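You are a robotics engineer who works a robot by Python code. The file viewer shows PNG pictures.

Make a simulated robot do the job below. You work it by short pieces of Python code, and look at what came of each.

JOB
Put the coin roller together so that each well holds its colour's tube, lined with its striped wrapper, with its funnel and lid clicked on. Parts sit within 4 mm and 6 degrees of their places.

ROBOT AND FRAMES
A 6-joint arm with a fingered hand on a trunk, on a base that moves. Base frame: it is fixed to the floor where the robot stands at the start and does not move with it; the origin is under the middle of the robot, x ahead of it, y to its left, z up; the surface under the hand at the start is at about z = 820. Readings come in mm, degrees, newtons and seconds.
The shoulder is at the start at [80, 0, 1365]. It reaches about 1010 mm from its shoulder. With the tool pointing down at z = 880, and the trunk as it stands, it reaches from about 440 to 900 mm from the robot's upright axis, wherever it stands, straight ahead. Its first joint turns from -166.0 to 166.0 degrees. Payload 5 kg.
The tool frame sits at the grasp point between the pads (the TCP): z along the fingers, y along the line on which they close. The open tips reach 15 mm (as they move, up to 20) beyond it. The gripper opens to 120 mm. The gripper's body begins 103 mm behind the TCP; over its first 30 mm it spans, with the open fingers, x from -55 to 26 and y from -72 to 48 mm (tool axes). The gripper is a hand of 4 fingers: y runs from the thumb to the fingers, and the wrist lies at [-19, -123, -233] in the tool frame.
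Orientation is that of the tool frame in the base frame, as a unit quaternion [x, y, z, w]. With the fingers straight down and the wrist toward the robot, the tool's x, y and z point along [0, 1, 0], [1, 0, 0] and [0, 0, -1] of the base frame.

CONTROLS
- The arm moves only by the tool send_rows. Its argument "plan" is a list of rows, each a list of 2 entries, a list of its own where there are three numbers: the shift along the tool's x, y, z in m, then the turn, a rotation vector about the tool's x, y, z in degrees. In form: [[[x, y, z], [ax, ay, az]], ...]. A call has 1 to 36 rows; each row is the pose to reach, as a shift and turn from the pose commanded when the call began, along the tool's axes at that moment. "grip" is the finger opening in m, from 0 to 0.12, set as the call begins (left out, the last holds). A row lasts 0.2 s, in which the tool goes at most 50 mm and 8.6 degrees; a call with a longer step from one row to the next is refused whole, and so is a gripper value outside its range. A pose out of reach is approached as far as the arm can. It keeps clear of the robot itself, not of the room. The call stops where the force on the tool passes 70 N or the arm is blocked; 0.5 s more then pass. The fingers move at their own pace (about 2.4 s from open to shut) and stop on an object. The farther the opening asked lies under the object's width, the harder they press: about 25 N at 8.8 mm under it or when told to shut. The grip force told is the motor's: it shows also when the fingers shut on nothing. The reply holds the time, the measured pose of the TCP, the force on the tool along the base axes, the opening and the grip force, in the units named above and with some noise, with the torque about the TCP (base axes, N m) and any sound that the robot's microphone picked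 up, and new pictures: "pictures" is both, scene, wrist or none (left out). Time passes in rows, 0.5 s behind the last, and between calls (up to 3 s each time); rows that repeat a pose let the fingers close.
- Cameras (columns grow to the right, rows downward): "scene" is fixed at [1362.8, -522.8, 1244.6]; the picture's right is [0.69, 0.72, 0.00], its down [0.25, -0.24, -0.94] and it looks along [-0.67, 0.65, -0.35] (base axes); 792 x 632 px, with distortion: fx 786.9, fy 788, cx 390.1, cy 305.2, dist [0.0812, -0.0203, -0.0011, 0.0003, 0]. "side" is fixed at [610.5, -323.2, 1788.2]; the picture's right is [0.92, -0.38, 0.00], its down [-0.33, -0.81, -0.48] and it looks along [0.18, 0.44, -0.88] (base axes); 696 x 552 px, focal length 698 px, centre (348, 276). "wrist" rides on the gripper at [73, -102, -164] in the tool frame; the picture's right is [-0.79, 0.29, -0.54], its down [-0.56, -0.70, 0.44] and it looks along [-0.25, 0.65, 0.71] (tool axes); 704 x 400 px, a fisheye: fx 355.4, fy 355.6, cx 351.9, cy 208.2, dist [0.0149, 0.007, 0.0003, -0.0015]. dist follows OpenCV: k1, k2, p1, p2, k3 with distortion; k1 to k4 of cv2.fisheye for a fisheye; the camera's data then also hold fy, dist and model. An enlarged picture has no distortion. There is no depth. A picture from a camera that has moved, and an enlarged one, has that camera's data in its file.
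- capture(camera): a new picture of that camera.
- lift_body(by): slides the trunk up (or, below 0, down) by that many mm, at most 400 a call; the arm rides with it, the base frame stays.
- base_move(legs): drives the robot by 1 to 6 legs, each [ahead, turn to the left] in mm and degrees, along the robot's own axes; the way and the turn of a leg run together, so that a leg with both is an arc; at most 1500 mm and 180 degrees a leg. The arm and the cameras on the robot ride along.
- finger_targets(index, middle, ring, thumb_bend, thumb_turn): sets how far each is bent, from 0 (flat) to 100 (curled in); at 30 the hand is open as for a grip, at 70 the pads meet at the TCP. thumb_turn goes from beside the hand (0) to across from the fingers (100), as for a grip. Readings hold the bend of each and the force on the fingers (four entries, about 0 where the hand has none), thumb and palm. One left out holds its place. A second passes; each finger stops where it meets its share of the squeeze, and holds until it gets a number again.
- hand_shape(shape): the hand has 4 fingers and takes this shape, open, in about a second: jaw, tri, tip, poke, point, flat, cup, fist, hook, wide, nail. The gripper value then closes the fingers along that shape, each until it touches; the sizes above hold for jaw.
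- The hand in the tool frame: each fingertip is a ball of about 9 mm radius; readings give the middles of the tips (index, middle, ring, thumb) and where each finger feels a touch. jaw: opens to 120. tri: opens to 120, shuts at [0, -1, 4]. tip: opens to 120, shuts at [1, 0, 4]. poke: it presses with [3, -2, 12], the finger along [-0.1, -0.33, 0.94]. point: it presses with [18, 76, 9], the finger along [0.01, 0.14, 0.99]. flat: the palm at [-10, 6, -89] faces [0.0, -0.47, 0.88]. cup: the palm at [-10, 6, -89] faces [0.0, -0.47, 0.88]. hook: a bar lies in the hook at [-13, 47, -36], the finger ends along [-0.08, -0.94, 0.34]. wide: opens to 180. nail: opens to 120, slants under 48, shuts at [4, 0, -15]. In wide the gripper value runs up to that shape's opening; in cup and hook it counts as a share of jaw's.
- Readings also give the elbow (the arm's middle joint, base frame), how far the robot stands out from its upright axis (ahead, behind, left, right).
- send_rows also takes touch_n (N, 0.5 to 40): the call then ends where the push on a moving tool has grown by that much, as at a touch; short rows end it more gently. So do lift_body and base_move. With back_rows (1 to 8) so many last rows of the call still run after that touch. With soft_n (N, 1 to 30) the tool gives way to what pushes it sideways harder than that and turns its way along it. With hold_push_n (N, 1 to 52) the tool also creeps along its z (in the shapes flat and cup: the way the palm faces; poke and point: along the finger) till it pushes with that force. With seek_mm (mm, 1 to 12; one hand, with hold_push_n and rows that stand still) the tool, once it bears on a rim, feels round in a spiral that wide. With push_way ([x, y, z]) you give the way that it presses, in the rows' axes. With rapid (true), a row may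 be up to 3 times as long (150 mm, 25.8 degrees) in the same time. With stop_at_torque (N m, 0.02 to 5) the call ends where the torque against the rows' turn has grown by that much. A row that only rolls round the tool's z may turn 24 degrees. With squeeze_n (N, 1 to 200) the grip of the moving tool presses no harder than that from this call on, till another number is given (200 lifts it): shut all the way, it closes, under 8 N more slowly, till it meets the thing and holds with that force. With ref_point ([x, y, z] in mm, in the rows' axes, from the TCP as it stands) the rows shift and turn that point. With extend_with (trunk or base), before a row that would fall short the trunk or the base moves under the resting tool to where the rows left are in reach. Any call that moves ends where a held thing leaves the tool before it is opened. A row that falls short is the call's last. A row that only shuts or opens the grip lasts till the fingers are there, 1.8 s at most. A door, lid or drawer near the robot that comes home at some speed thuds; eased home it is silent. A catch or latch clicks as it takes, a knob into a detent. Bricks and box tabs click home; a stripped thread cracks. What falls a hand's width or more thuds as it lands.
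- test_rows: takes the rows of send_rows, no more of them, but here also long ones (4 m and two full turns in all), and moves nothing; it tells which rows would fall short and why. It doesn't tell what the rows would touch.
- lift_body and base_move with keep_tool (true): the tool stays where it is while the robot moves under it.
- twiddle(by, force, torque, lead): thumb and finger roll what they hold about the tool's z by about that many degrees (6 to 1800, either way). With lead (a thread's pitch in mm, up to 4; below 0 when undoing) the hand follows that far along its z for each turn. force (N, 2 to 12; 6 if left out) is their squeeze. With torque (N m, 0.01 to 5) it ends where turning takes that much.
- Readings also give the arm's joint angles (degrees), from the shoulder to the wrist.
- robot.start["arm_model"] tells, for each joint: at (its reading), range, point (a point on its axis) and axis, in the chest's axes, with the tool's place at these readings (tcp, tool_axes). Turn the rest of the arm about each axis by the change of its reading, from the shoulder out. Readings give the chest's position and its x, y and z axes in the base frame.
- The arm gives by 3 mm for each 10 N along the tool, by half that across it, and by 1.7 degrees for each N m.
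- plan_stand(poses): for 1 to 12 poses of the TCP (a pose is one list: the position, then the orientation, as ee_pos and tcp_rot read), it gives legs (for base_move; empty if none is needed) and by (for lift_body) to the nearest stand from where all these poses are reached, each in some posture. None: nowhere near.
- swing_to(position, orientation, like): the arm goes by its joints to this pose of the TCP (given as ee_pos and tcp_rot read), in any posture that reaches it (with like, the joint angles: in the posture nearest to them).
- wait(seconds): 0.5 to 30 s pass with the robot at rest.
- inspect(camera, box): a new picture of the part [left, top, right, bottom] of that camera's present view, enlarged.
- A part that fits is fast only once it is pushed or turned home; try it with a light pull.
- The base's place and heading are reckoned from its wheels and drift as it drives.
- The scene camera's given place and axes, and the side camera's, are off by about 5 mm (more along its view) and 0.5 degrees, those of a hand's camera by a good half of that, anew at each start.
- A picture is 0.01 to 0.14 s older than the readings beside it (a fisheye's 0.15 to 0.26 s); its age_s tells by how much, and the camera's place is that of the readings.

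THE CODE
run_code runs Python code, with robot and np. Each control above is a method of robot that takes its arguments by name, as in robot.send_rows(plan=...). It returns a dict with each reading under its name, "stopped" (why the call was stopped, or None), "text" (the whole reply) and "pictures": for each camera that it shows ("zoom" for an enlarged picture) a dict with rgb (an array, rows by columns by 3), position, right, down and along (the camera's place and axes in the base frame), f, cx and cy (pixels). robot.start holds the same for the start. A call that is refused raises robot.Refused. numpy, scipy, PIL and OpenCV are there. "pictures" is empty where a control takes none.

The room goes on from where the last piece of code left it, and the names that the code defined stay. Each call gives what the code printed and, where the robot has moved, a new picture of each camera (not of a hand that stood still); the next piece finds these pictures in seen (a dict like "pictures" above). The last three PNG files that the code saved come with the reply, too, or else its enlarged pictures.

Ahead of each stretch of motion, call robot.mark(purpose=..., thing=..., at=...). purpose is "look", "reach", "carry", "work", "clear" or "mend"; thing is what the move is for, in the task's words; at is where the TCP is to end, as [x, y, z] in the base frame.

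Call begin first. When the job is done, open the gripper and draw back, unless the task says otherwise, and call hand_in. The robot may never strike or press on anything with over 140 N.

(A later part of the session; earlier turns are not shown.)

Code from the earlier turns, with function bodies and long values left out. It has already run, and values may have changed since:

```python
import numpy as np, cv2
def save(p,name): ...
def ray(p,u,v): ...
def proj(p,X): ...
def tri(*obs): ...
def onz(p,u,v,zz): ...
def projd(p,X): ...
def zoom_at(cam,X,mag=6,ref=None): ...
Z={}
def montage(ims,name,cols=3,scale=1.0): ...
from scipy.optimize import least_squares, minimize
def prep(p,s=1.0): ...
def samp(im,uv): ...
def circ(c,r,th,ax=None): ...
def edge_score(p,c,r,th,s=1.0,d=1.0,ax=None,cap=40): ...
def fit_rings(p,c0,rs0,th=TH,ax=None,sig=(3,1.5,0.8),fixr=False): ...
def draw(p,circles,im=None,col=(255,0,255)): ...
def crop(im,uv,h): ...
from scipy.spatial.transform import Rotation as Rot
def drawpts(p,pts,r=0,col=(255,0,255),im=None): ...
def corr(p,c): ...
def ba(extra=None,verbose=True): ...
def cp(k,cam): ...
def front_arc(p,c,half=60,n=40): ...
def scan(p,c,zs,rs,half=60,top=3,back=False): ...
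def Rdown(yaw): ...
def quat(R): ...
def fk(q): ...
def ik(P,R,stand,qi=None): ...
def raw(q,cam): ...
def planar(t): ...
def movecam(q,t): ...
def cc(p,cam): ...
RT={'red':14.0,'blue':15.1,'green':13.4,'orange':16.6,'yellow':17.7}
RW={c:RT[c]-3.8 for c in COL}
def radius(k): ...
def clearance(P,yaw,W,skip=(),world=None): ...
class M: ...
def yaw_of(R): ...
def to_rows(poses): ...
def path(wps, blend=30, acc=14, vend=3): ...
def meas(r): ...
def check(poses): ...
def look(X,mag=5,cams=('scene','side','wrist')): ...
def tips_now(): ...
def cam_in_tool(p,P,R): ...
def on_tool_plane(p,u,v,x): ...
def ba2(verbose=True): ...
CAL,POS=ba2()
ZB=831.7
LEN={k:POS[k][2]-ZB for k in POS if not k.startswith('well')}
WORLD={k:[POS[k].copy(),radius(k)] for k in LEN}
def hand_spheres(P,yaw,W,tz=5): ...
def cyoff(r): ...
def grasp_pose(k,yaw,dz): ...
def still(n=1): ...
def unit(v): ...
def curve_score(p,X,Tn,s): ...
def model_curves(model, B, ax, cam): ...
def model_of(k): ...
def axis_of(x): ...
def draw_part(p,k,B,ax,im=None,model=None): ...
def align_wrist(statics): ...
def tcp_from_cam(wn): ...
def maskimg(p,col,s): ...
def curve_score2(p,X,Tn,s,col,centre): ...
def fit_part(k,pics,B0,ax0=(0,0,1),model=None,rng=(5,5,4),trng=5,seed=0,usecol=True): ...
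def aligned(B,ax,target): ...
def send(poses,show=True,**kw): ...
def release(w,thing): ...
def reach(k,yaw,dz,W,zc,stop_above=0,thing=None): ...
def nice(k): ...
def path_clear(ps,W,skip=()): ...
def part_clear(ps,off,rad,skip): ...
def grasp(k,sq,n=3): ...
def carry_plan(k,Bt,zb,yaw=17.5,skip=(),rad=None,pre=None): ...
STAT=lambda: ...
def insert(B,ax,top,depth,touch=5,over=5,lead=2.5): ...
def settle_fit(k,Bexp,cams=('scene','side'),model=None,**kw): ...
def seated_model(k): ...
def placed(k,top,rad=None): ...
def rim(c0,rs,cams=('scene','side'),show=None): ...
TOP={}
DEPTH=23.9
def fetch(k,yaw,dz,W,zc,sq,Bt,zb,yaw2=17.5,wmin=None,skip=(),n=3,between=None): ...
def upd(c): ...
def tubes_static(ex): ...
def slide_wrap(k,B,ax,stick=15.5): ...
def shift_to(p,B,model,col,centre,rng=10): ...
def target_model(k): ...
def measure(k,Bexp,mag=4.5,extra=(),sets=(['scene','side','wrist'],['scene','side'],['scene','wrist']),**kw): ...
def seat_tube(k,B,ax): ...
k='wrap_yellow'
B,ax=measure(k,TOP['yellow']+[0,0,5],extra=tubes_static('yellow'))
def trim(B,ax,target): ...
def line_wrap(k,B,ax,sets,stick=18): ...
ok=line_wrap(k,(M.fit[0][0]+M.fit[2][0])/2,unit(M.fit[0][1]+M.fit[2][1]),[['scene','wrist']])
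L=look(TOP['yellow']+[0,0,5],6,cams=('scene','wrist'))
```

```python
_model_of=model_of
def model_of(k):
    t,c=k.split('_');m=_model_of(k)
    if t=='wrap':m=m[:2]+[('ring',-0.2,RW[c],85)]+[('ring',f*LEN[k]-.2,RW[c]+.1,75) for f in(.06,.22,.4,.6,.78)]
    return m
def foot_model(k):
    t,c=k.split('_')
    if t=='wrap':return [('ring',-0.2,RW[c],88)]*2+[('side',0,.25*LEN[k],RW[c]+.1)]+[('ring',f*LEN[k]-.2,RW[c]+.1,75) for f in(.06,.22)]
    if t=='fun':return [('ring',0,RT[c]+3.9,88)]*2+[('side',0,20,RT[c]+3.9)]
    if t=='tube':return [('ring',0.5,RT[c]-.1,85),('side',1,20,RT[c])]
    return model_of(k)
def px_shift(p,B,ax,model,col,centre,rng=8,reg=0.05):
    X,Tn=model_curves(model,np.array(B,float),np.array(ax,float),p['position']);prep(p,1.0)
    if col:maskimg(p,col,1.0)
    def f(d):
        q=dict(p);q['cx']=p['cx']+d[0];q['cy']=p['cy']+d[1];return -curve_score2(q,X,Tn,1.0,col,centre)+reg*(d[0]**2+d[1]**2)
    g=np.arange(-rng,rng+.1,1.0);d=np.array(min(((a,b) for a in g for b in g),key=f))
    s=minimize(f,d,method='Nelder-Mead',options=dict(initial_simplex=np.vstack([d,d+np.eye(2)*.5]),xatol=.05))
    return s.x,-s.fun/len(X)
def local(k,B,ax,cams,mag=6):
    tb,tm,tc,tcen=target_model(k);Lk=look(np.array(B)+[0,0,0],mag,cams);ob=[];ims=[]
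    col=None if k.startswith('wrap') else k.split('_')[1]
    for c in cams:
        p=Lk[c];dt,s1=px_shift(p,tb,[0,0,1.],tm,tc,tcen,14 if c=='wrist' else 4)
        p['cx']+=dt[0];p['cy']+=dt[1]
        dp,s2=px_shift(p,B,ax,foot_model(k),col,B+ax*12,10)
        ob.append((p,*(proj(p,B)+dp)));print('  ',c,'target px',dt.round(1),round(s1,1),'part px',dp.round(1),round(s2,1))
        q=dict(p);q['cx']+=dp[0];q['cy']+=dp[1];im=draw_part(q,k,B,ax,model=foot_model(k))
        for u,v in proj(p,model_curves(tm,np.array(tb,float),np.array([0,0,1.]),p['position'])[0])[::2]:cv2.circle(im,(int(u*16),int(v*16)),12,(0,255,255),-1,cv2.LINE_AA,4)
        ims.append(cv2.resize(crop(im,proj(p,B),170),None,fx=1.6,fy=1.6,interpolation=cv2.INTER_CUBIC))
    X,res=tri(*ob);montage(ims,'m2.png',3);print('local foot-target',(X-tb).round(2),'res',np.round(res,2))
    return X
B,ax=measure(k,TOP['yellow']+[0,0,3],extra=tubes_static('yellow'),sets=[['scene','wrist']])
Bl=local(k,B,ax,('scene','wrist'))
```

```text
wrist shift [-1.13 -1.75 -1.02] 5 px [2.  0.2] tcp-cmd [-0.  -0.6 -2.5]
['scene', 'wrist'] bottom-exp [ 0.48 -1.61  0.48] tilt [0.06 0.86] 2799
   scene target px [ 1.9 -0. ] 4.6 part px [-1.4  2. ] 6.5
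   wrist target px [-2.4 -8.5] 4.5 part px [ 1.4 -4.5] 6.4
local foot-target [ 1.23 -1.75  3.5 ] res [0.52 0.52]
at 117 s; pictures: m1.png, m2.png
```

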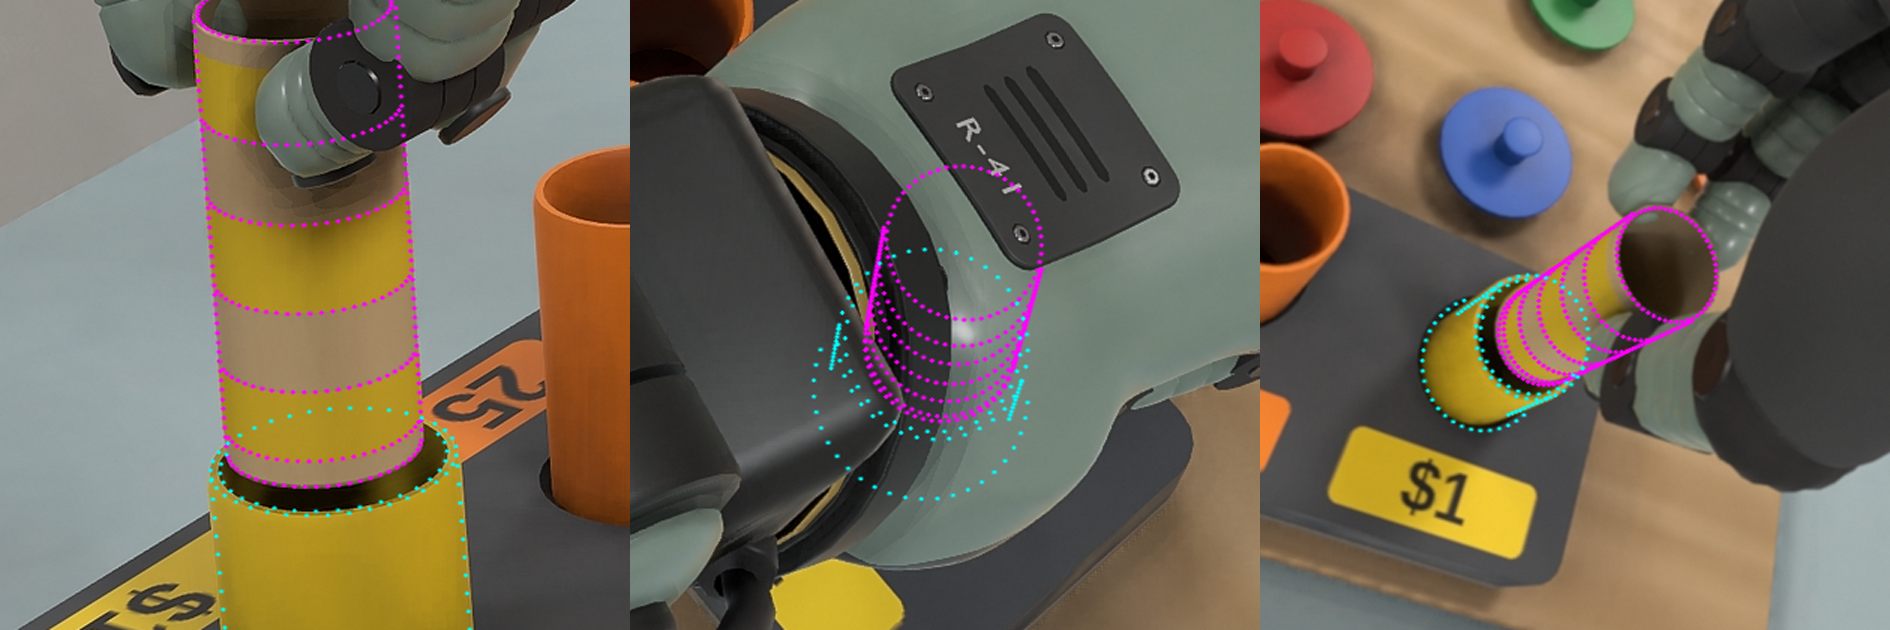

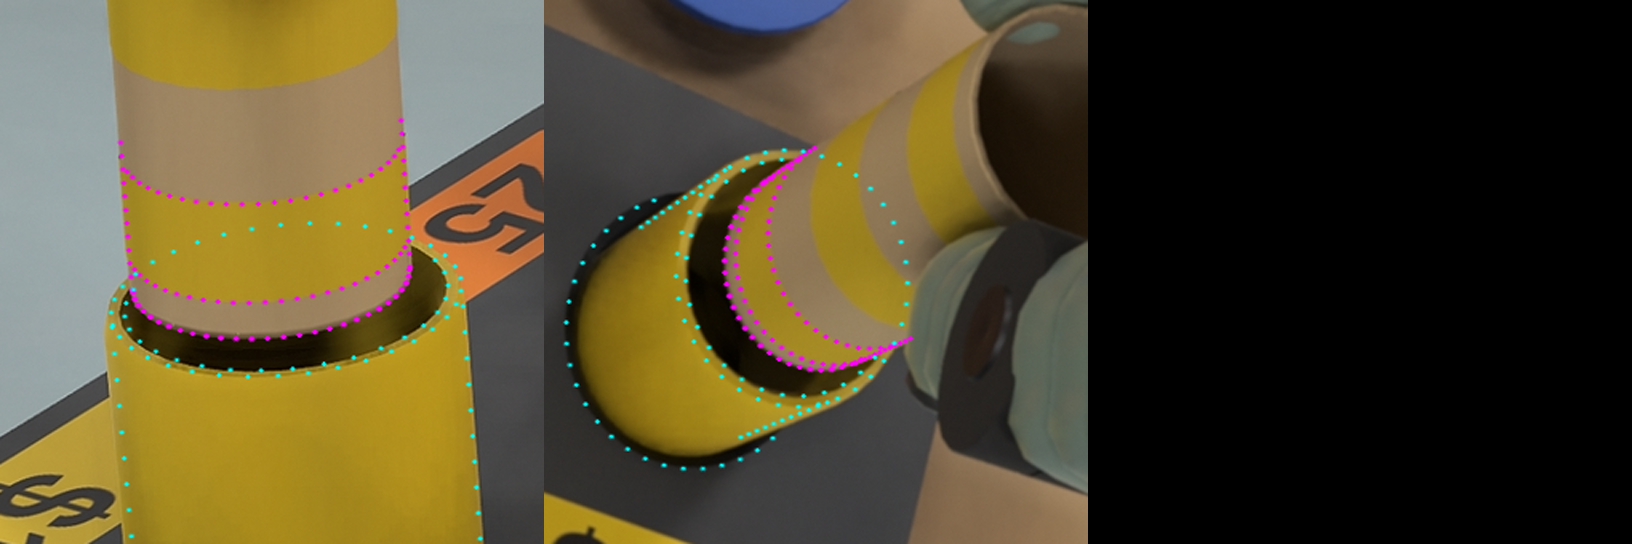

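```python
for kk in('tube_red','tube_green','tube_orange','tube_blue','fun_red','fun_blue','fun_yellow','wrap_yellow','wrap_orange'):
    p=cc(Z[kk]['scene'],'scene');c=kk.split('_')[1];base={'tube':RT[c],'fun_':RT[c]+3.9,'wrap':RW[c]}[kk[:4]]
    rr=np.arange(base-1,base+1.5,.05);B_=POS[kk]-[0,0,LEN[kk]];h1=20 if kk[0]=='f' else LEN[kk]-3
    s_=[curve_score(p,*model_curves([('side',3,h1,r_)],B_,np.array([0,0,1.]),p['position']),0.8) for r_ in rr]
    print(kk,round(rr[np.argmax(s_)]-base,2))
def target_model(k):
    t,c=k.split('_')
    if t=='tube':return POS['well_'+c],[('ring',0,RT[c]+3,180)],None,POS['well_'+c]
    if t=='wrap':
        return TOP[c],[('ring',0,RT[c]-1.3,115)]*2+[('side',-14,0,RT[c]+.4)]*2,None,TOP[c]-[0,0,10]
    if t=='fun':
        h=LEN['tube_'+c]-DEPTH
        return TOP[c],[('ring',0,RT[c]-1.3,100)]+[('side',-20,0,RT[c]+.4)]*2,None,TOP[c]-[0,0,10]
    return FTOP[c],[('ring',0,27,130),('ring',0,24,130),('side',-7,0,27),('side',-46,-25,RT[c]+3.9)],None,FTOP[c]-[0,0,20]
Bl=local(k,B,ax,('scene','wrist'))
```

```text
tube_red 0.45
tube_green 0.55
tube_orange 0.55
tube_blue 0.45
fun_red 0.1
fun_blue 0.0
fun_yellow 0.05
wrap_yellow 0.3
wrap_orange 0.35
   scene target px [0.4 0.6] 7.2 part px [0.1 1.4] 6.5
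   wrist target px [-1.7 -8. ] 7.6 part px [ 0.7 -5. ] 6.4
local foot-target [ 1.23 -1.51  3.52] res [0.47 0.47]
at 117 s; pictures: m2.png
```

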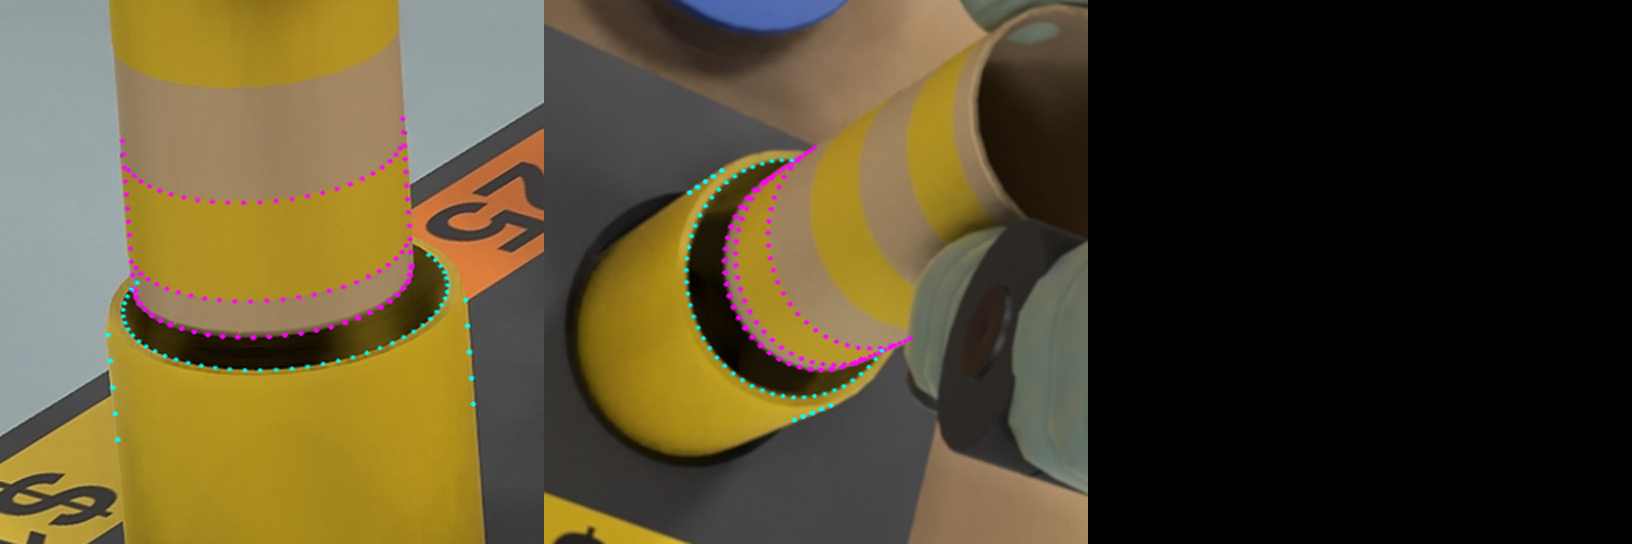

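```python
def model_of(k):
    t,c=k.split('_');Lk=LEN[k]
    if t=='wrap':return [('ring',Lk,RW[c]-.45,180),('side',1,Lk,RW[c]+.3),('ring',-0.1,RW[c]+.15,85)]+[('ring',f*Lk,RW[c]+.3,75) for f in(.06,.22,.4,.6,.78)]
    return _model_of(k)
def foot_model(k):
    t,c=k.split('_')
    if t=='wrap':return [('ring',-0.1,RW[c]+.15,88)]*2+[('side',0,.25*LEN[k],RW[c]+.3)]*2+[('ring',f*LEN[k],RW[c]+.3,75) for f in(.06,.22)]
    if t=='fun':return [('ring',0,RT[c]+3.95,88)]*2+[('side',0,20,RT[c]+3.95)]
    return model_of(k)
def slide_wrap(k,B,ax,stick=18):
    c=k.split('_')[1];h=B[2]-TOP[c][2];Pa,Ra=aligned(B,ax,TOP[c]+[0,0,h]);dep=LEN[k]-stick
    dxy=np.r_[(TOP[c]-B)[:2],0]
    ps=path([(M.P+dxy-[0,0,0.7],M.R,2),(M.P+dxy-[0,0,h+3],M.R,3),(Pa-[0,0,h+24],Ra,5),(Pa-[0,0,h+dep],None,5)],blend=0.5,vend=2)
    r=send(ps,touch_n=2.5);sk=Pa[2]-h-r['ee_pos'][2];print('sank',round(sk,1),'of',round(dep,1))
    return sk>dep-5
ok=slide_wrap(k,(B+Bl)/2,ax)
L=look(TOP['yellow']+[0,0,5],6,cams=('scene','wrist'))
montage([L[c]['rgb'] for c in L],'m2.png',2,0.8);print(ok)
```

```text
t 120.3 n 13 ee [751.8, -150.7, 918.2] err [-0.3 -1.2 -0.1] rot [-0.3  0.  -0. ] F [-1.4, 0.3, -0.1] w 19.9 g 4.9 ff [3.6, 1.1, 0.0, 0.0, 4.4, 0.1] ['touch: [[8.4, 13.2, 4.8], [-6.5, 11.0, 3.7], -, [1.1, -14.1, 4.2]]']
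sank 49.9 of 49.9
True
at 120 s; pictures: scene, wrist, side, m2.png
```

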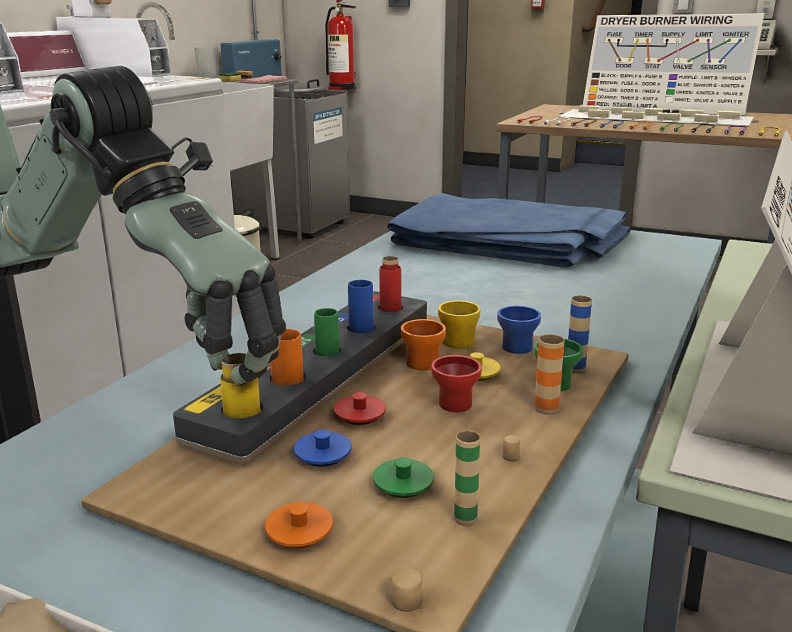

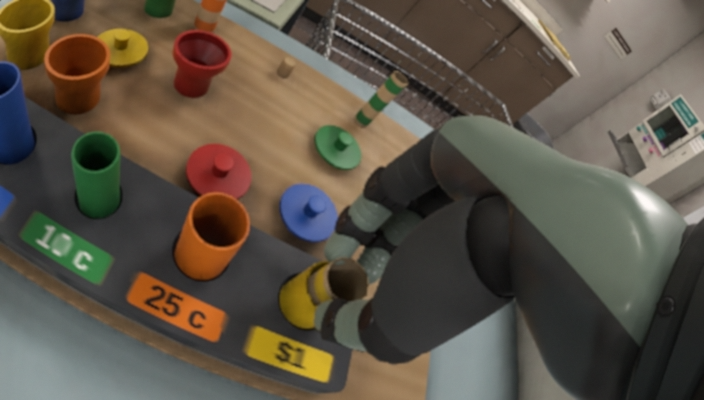

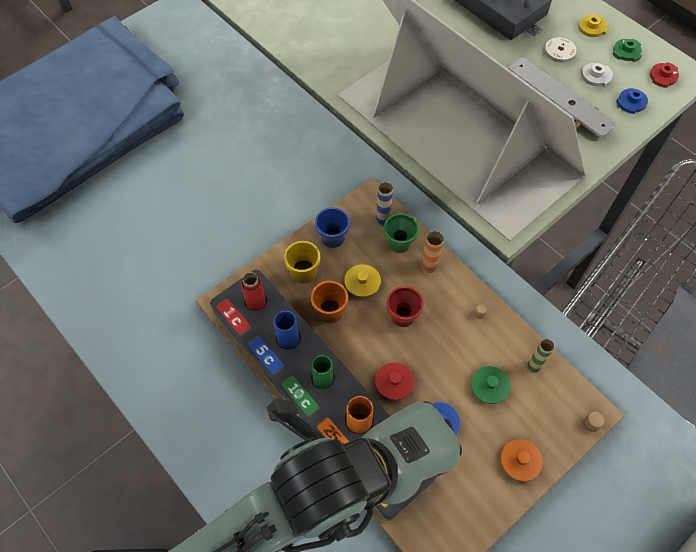

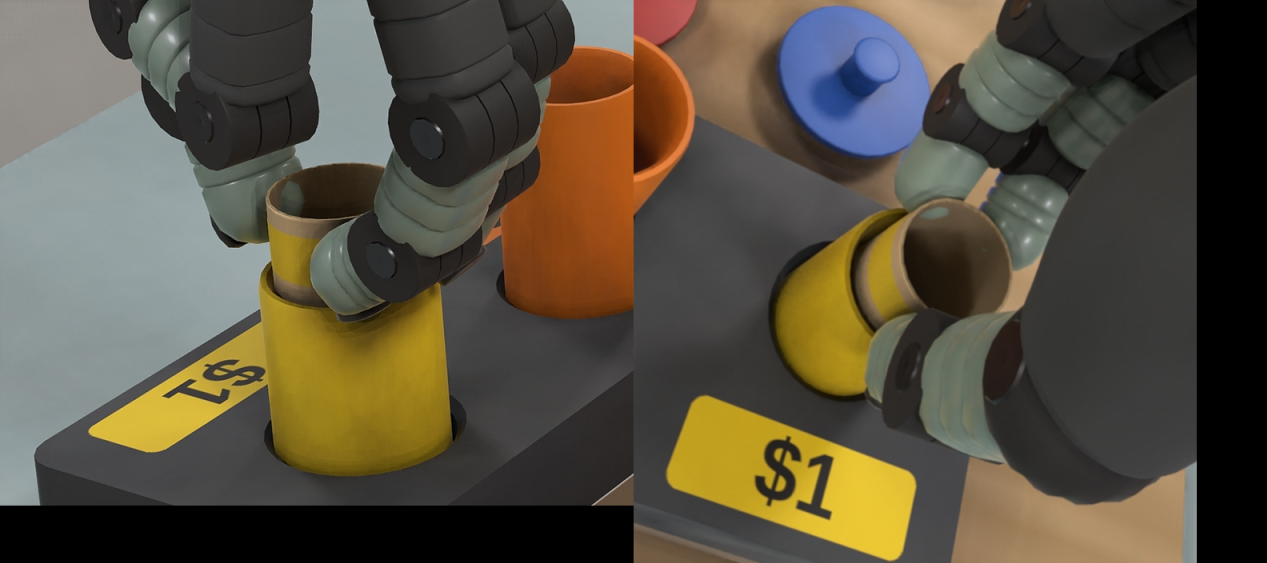

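```python
placed('wrap_yellow',TOP['yellow']+[0,0,10.5]);M.P=M.P+[0,-0.6,0]
r=release(36,'yellow striped wrapper')
k='wrap_green'
r=fetch(k,12,-3,34,958,4.5,lambda:TOP['green']+[0,0,5],930,yaw2=12,skip=['tube_yellow','tube_green'])
B,ax=measure(k,TOP['green']+[0,0,5],extra=tubes_static('green'),sets=[['scene','side','wrist'],['scene','side']])
print('bottom-rim',(B-TOP['green']).round(2))
Bl=local(k,B,ax,('scene','side','wrist'))
```

```text
t 122.0 n 1 ee [751.7, -150.8, 918.2] err [-0.4 -0.7 -0.1] rot [-0.3  0.  -0. ] F [-0.4, -0.6, -0.1] w 33.4 g 0.0 ff [0.0, 0.0, 0.0, 0.0, 0.0, 0.0] ['mean force: [0.16, 0.03, -0.25]']
reach clearance (51.1, 'tube_orange')
t 125.1 n 13 ee [996.6, -88.6, 909.1] err [0.1 0.1 0.5] rot [-0.2 -0.1 -0.2] F [-0.5, 1.1, 0.4] w 32.2 g 0.2 ff [0.1, 0.0, 0.0, 0.1, 0.0, 0.0] []
t 126.7 n 3 ee [996.7, -88.7, 909.3] err [0.2 0.  0.7] rot [-0.2 -0.1 -0.2] F [-0.2, -0.4, 0.3] w 9.7 g 4.3 ff [2.2, 1.9, 0.0, 0.0, 4.4, 0.1] ['mean force: [0.09, 0.03, -0.12]', 'touch: [[5.8, 8.2, 4.7], [-7.3, 11.5, 3.4], -, [-1.1, -8.3, 3.6]]']
tips [[11.0, 11.5, 6.1], [-11.9, 16.7, 3.9], [-33.3, -7.9, -72.6], [0.2, -17.6, 3.8]]
part clearance (41.7, 'tube_orange') hand (60.2, 'lid_green')
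t 129.9 n 14 ee [703.9, 2.6, 995.1] err [-0.4  0.6 -0.7] rot [-0.2 -0.   0.1] F [0.3, -0.1, 0.5] w 10.8 g 4.5 ff [2.4, 2.2, 0.0, 0.0, 4.3, 0.0] ['touch: [[6.6, 8.8, 4.9], [-7.0, 11.3, 3.6], -, [-2.2, -8.4, 4.3]]']
[[11.0, 11.5, 6.1], [-11.9, 16.7, 3.9], [-32.9, -6.4, -75.3], [0.8, -16.4, 2.6]]
wrist shift [-0.3   1.5   3.52] 7 px [ 0.3 -0.2] tcp-cmd [-0.7  1.4  2.9]
['scene', 'side', 'wrist'] bottom-exp [-2.15 -1.72 -0.36] tilt [0.92 1.13] 3805
['scene', 'side'] bottom-exp [-2.16 -1.74 -0.34] tilt [0.96 1.13] 2864
bottom-rim [-2.15 -1.72  4.64]
   scene target px [0.3 0.2] 7.8 part px [0.1 0. ] 7.8
   side target px [ 1.2 -0.5] 6.3 part px [-1.2  0.7] 8.0
   wrist target px [0.4 6.3] 5.9 part px [ 7.9 -5.6] 6.2
local foot-target [-1.44 -2.2   5.44] res [0.45 1.1  1.11]
at 130 s; pictures: scene, wrist, side, m1.png, m2.png
```

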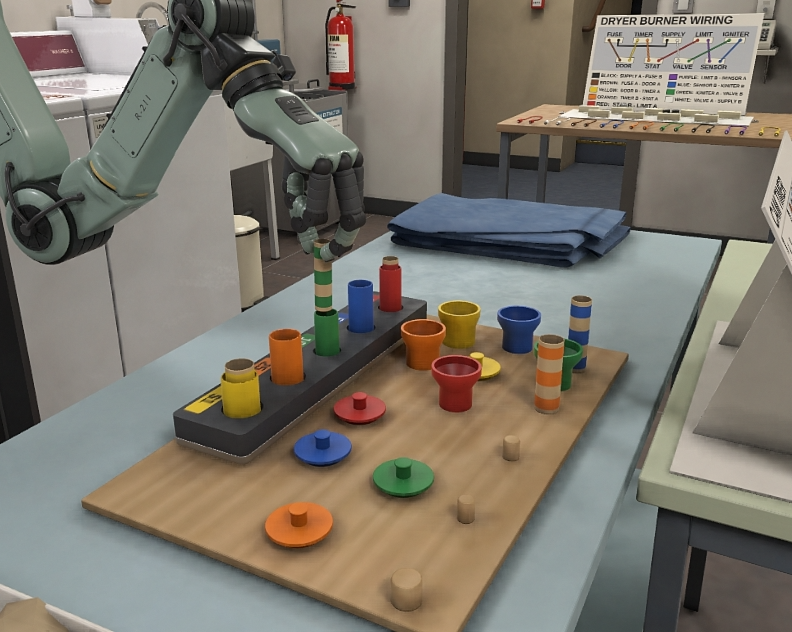

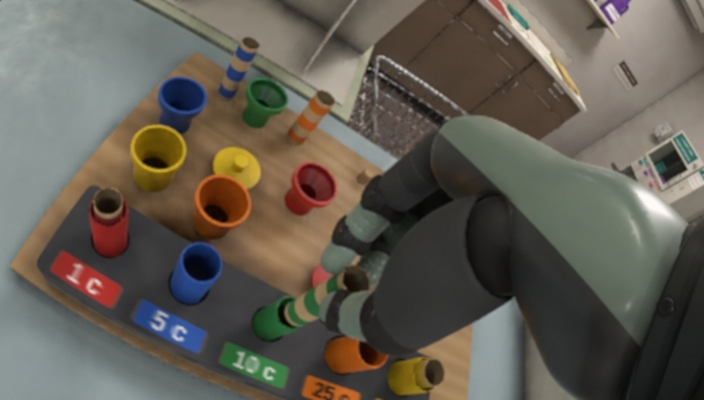

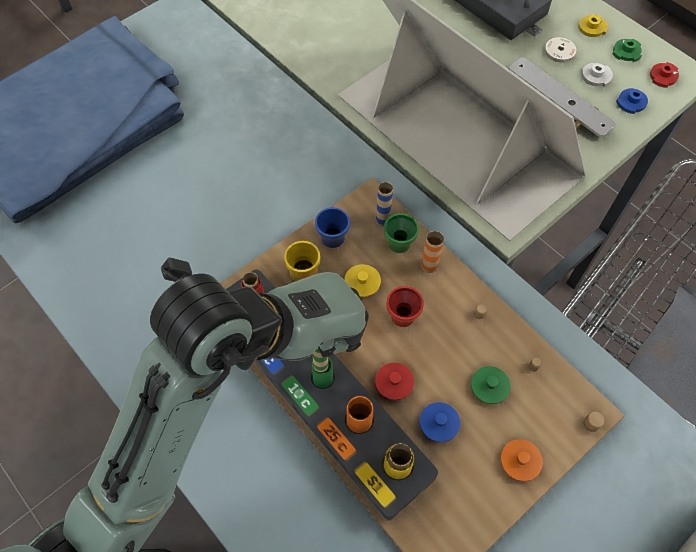

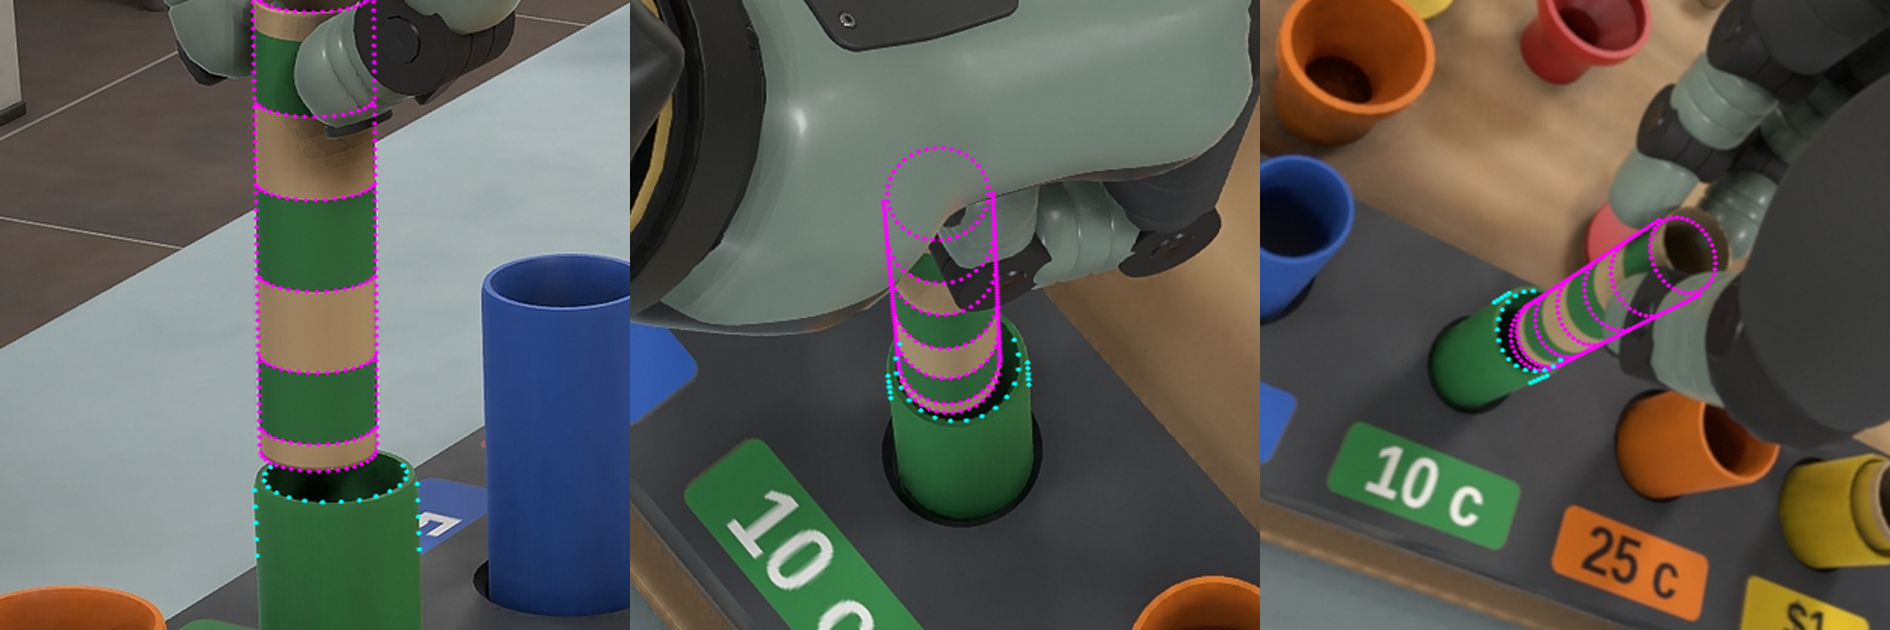

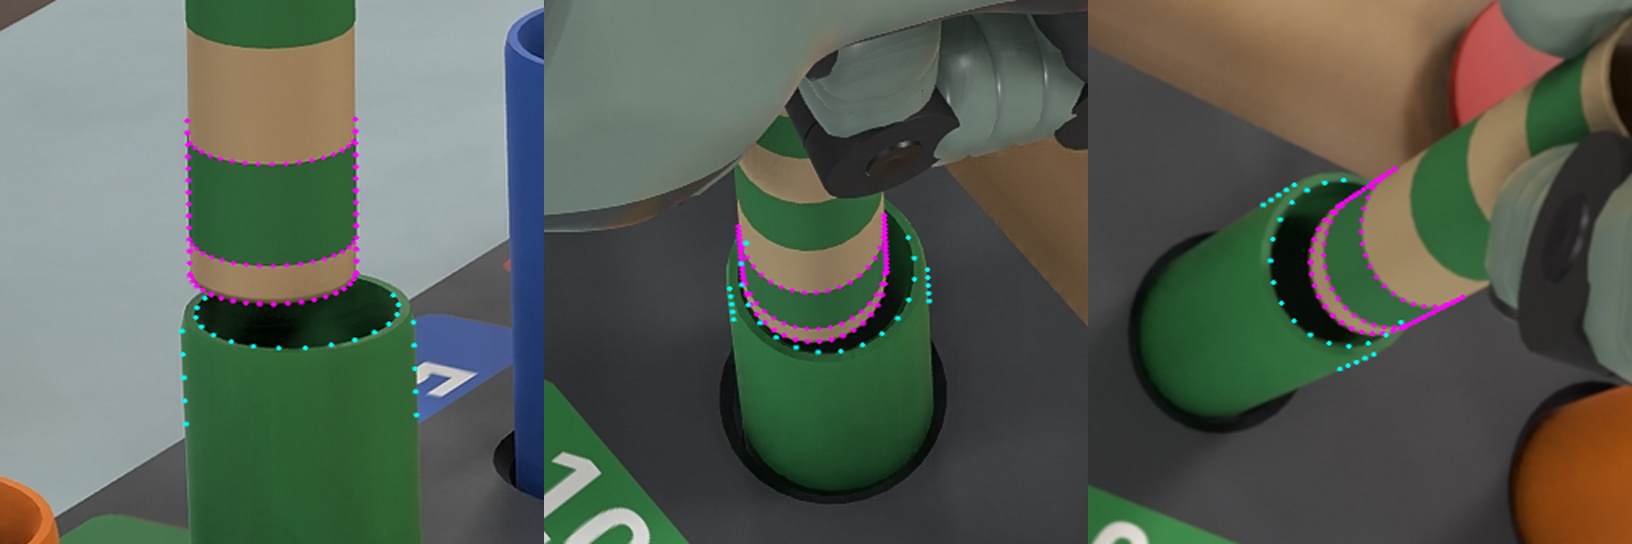

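```python
def trim(B,ax,target):
    Pa,Ra=aligned(B,ax,target);rv=Rot.from_matrix(Ra@M.R.T).as_rotvec()
    return send([(M.P+(Pa-M.P)*t,Rot.from_rotvec(rv*t).as_matrix()@M.R) for t in (0.6,1,1)])
def line_wrap(k,B,ax,cams,stick=18):
    c=k.split('_')[1];e=B-TOP[c]
    if np.hypot(*e[:2])>1.5:
        trim(B,ax,TOP[c]+[0,0,3.5])
        B,ax=measure(k,TOP[c]+[0,0,3.5],extra=tubes_static(c),sets=[list(cams)],rng=(3,3,3),trng=3)
        B=(B+local(k,B,ax,cams))/2;e=B-TOP[c];print('foot-rim',e.round(2))
    if np.hypot(*e[:2])<2.0:return slide_wrap(k,B,ax,stick)
    M.B,M.ax=B,ax
    return False
ok=line_wrap(k,M.fit[1][0],M.fit[1][1],('scene','side'));print(ok)
```

```text
t 130.6 n 3 ee [706.3, 1.3, 993.5] err [ 1.2 -0.9 -1.1] rot [-0.1 -0.2  0.2] F [-0.2, -0.1, -0.8] w 10.8 g 4.6 ff [2.4, 2.2, 0.0, 0.0, 4.3, 0.1] ['touch: [[5.9, 8.4, 5.0], [-6.5, 11.2, 4.4], -, [-1.3, -8.4, 4.2]]']
wrist shift [-0.04 -0.81 -2.93] 7 px [-1.6  0.6] tcp-cmd [-0.6  0.1 -3.7]
['scene', 'side'] bottom-exp [-0.07 -0.66  0.35] tilt [ 0.36 -0.04] 2797
   scene target px [0.1 0. ] 7.8 part px [0.6 0.2] 7.8
   side target px [0.1 0.3] 6.6 part px [-0.2  0.1] 8.1
local foot-target [-0.08 -0.57  3.75] res [0.06 0.06]
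foot-rim [-0.08 -0.62  3.8 ]
t 133.9 n 15 ee [705.0, 3.0, 927.4] err [ 0.3  0.1 -1.5] rot [-0.1 -0.4  0.1] F [0.3, 0.0, 0.7] w 11.2 g 4.6 ff [2.3, 2.7, 0.0, 0.0, 4.3, 0.0] ['touch: [[5.1, 7.8, 4.9], [-7.5, 10.2, 5.0], -, [-2.0, -9.6, 4.8]]']
sank 63.4 of 61.9
True
at 134 s; pictures: scene, wrist, side, m1.png, m2.png
```

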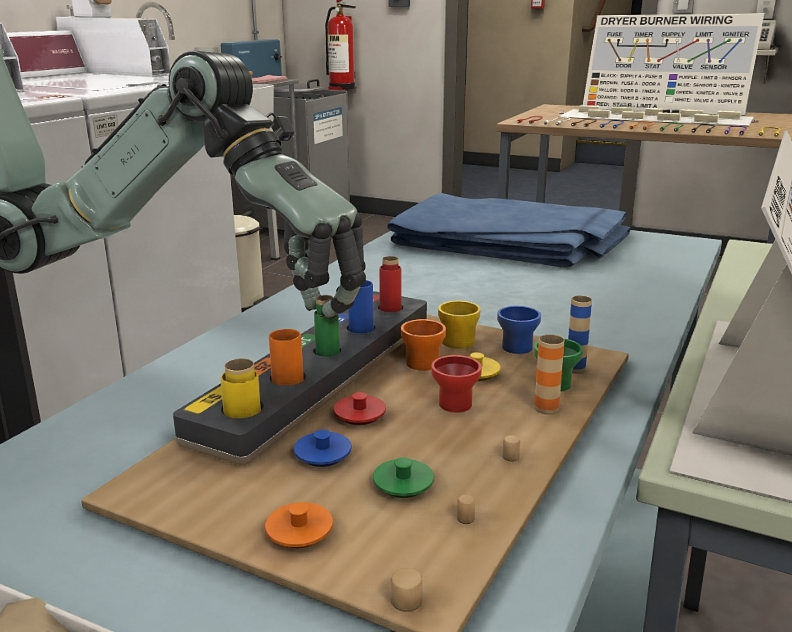

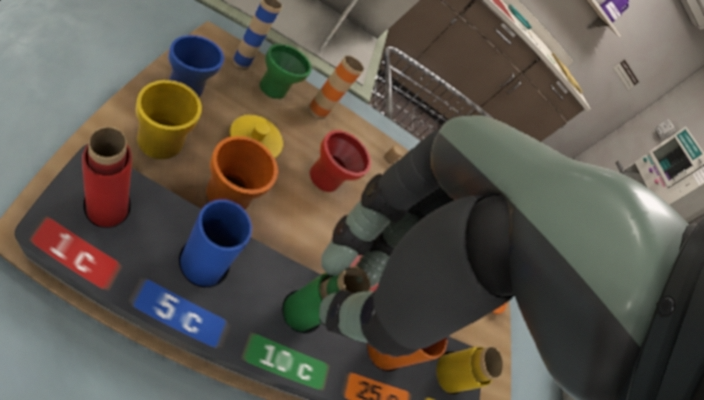

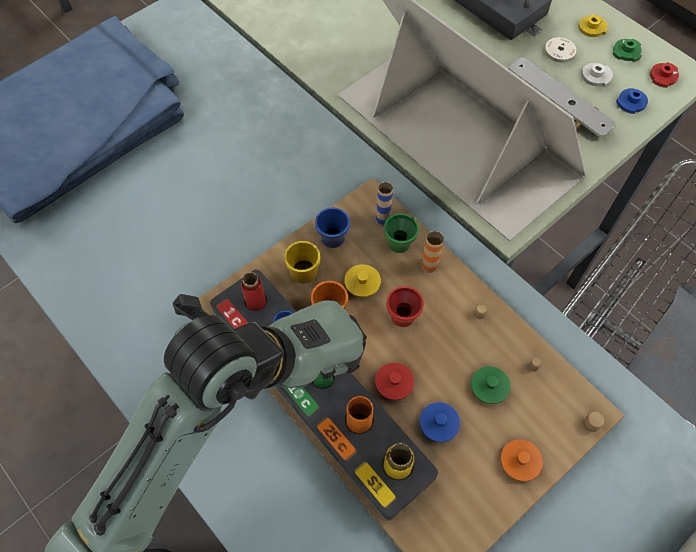

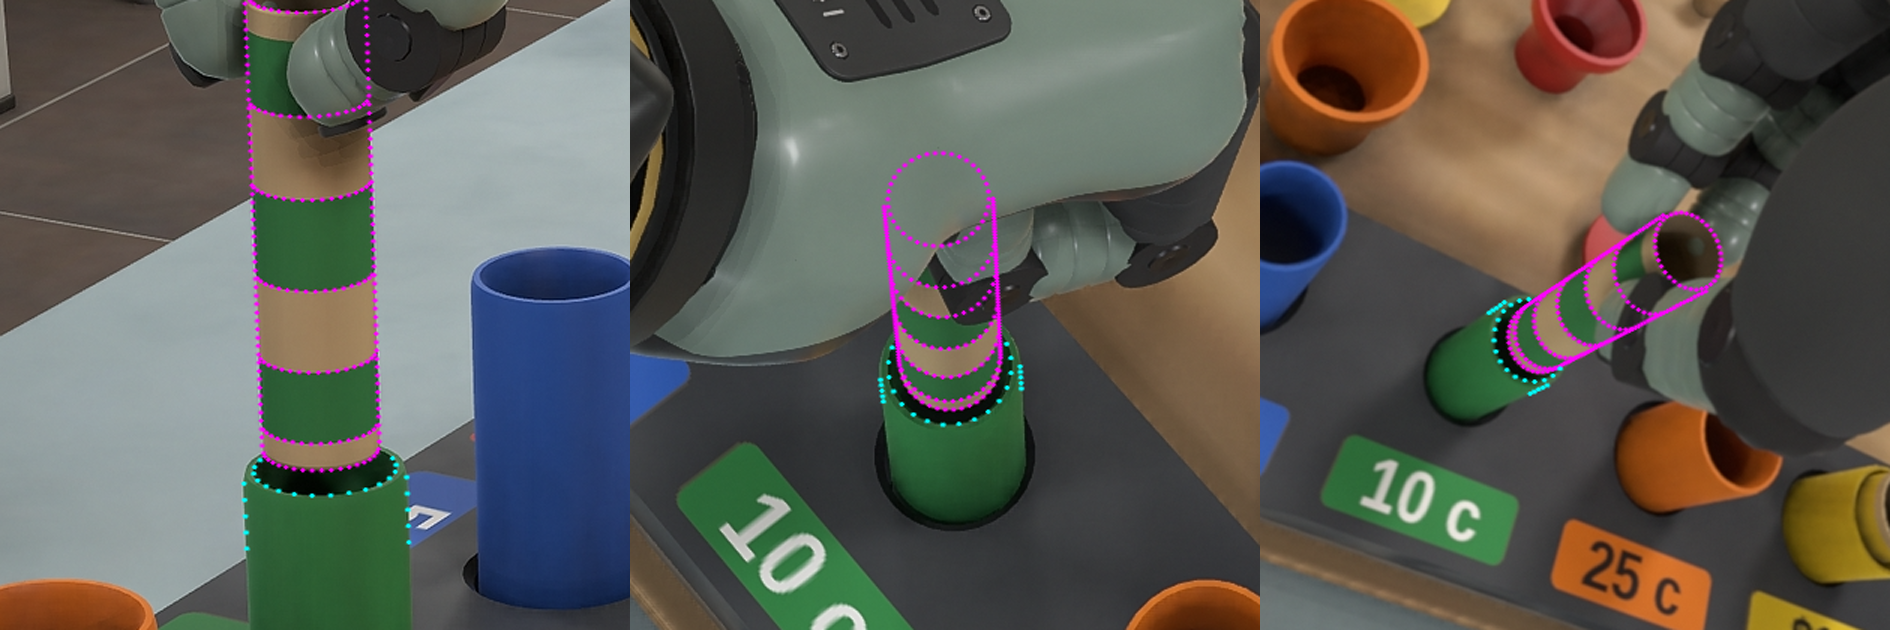

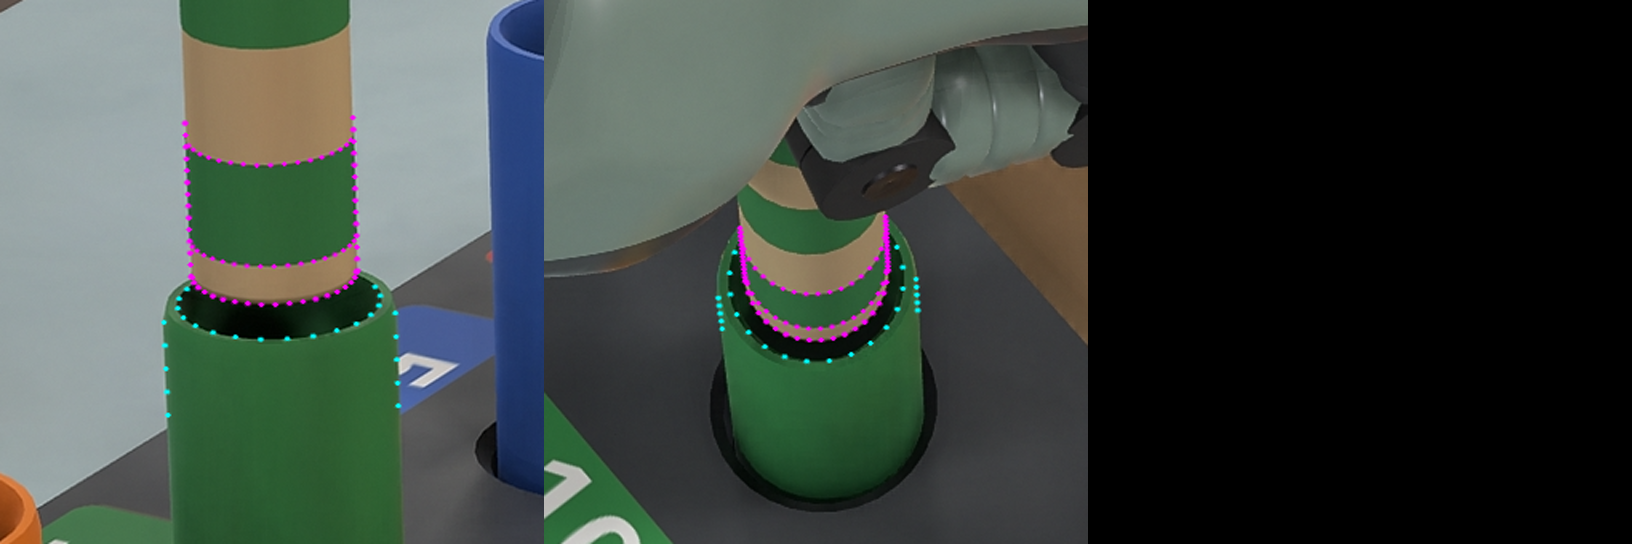

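```python
_carry_plan=carry_plan
def carry_plan(*a,**kw):
    ps=_carry_plan(*a,**kw);return ps+[ps[-1]]
placed('wrap_green',TOP['green']+[0,0,10.5])
r=release(33,'green striped wrapper')
k='wrap_orange'
r=fetch(k,10,-3,37,966,4.5,lambda:TOP['orange']+[0,0,5],932,yaw2=-3,skip=['tube_orange','tube_green'])
B,ax=measure(k,TOP['orange']+[0,0,5],extra=tubes_static('orange'),sets=[['scene','side','wrist'],['scene','side'],['scene','wrist']])
print('bottom-rim',(B-TOP['orange']).round(2))
Bl=local(k,B,ax,('scene','side','wrist'))
```

```text
t 135.5 n 1 ee [705.1, 3.0, 927.4] err [ 0.4  0.1 -1.5] rot [-0.1 -0.4  0.1] F [-0.2, 0.9, 0.4] w 31.2 g 0.0 ff [0.0, 0.0, 0.0, 0.0, 0.1, 0.0] ['mean force: [0.23, -0.17, 0.37]']
reach clearance (32.9, 'fun_green')
t 138.5 n 13 ee [930.9, 121.5, 909.7] err [ 0.2 -0.4 -1. ] rot [-0.1 -0.1  0.2] F [-0.3, -0.8, 0.5] w 37.8 g 0.0 ff [0.0, 0.1, 0.0, 0.0, 0.0, 0.1] []
t 140.2 n 3 ee [930.8, 121.3, 910.2] err [ 0.1 -0.6 -0.5] rot [ 0.  -0.2  0.2] F [0.6, 0.2, 0.0] w 17.3 g 4.1 ff [2.8, 2.5, 0.1, 0.0, 4.7, 0.0] ['mean force: [0.15, 0.12, 0.44]', 'touch: [[8.2, 10.0, 4.9], [-6.8, 11.7, 4.7], -, [-0.9, -14.0, 3.3]]']
tips [[11.0, 16.7, 5.2], [-12.3, 16.8, 4.9], [-32.7, -7.9, -72.6], [0.0, -22.3, 3.9]]
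part clearance (21.3, 'fun_green') hand (35.1, 'fun_green')
t 143.3 n 14 ee [726.8, -72.8, 999.3] err [-0.6  0.3 -0.5] rot [-0.1 -0.1 -0.1] F [-0.9, -0.8, 0.3] w 18.3 g 4.2 ff [2.6, 2.5, 0.1, 0.1, 4.6, 0.0] ['touch: [[7.9, 10.0, 5.1], [-7.4, 10.3, 4.7], -, [-0.8, -14.8, 3.5]]']
[[11.0, 16.7, 5.2], [-12.3, 16.8, 4.9], [-32.3, -5.6, -74.6], [-0.1, -22.4, 3.0]]
wrist shift [-4.52  1.   -0.59] 6 px [1.6 5.5] tcp-cmd [-3.4  1.9 -1.6]
['scene', 'side', 'wrist'] bottom-exp [-3.23  2.2   0.41] tilt [-0.05 -0.12] 3824
['scene', 'side'] bottom-exp [-3.04  2.01  0.55] tilt [ 0.03 -0.19] 2685
['scene', 'wrist'] bottom-exp [-3.95  2.79  0.28] tilt [ 0.35 -0.47] 3010
bottom-rim [-3.23  2.2   5.41]
   scene target px [0.1 0.4] 7.8 part px [ 0.  -0.2] 7.2
   side target px [0.1 0.7] 6.7 part px [0.5 0.2] 5.3
   wrist target px [ 7.6 -8.2] 7.1 part px [ 1.9 -0.9] 7.1
local foot-target [-3.04  2.01  5.62] res [0.07 0.14 0.13]
at 143 s; pictures: scene, wrist, side, m1.png, m2.png
```

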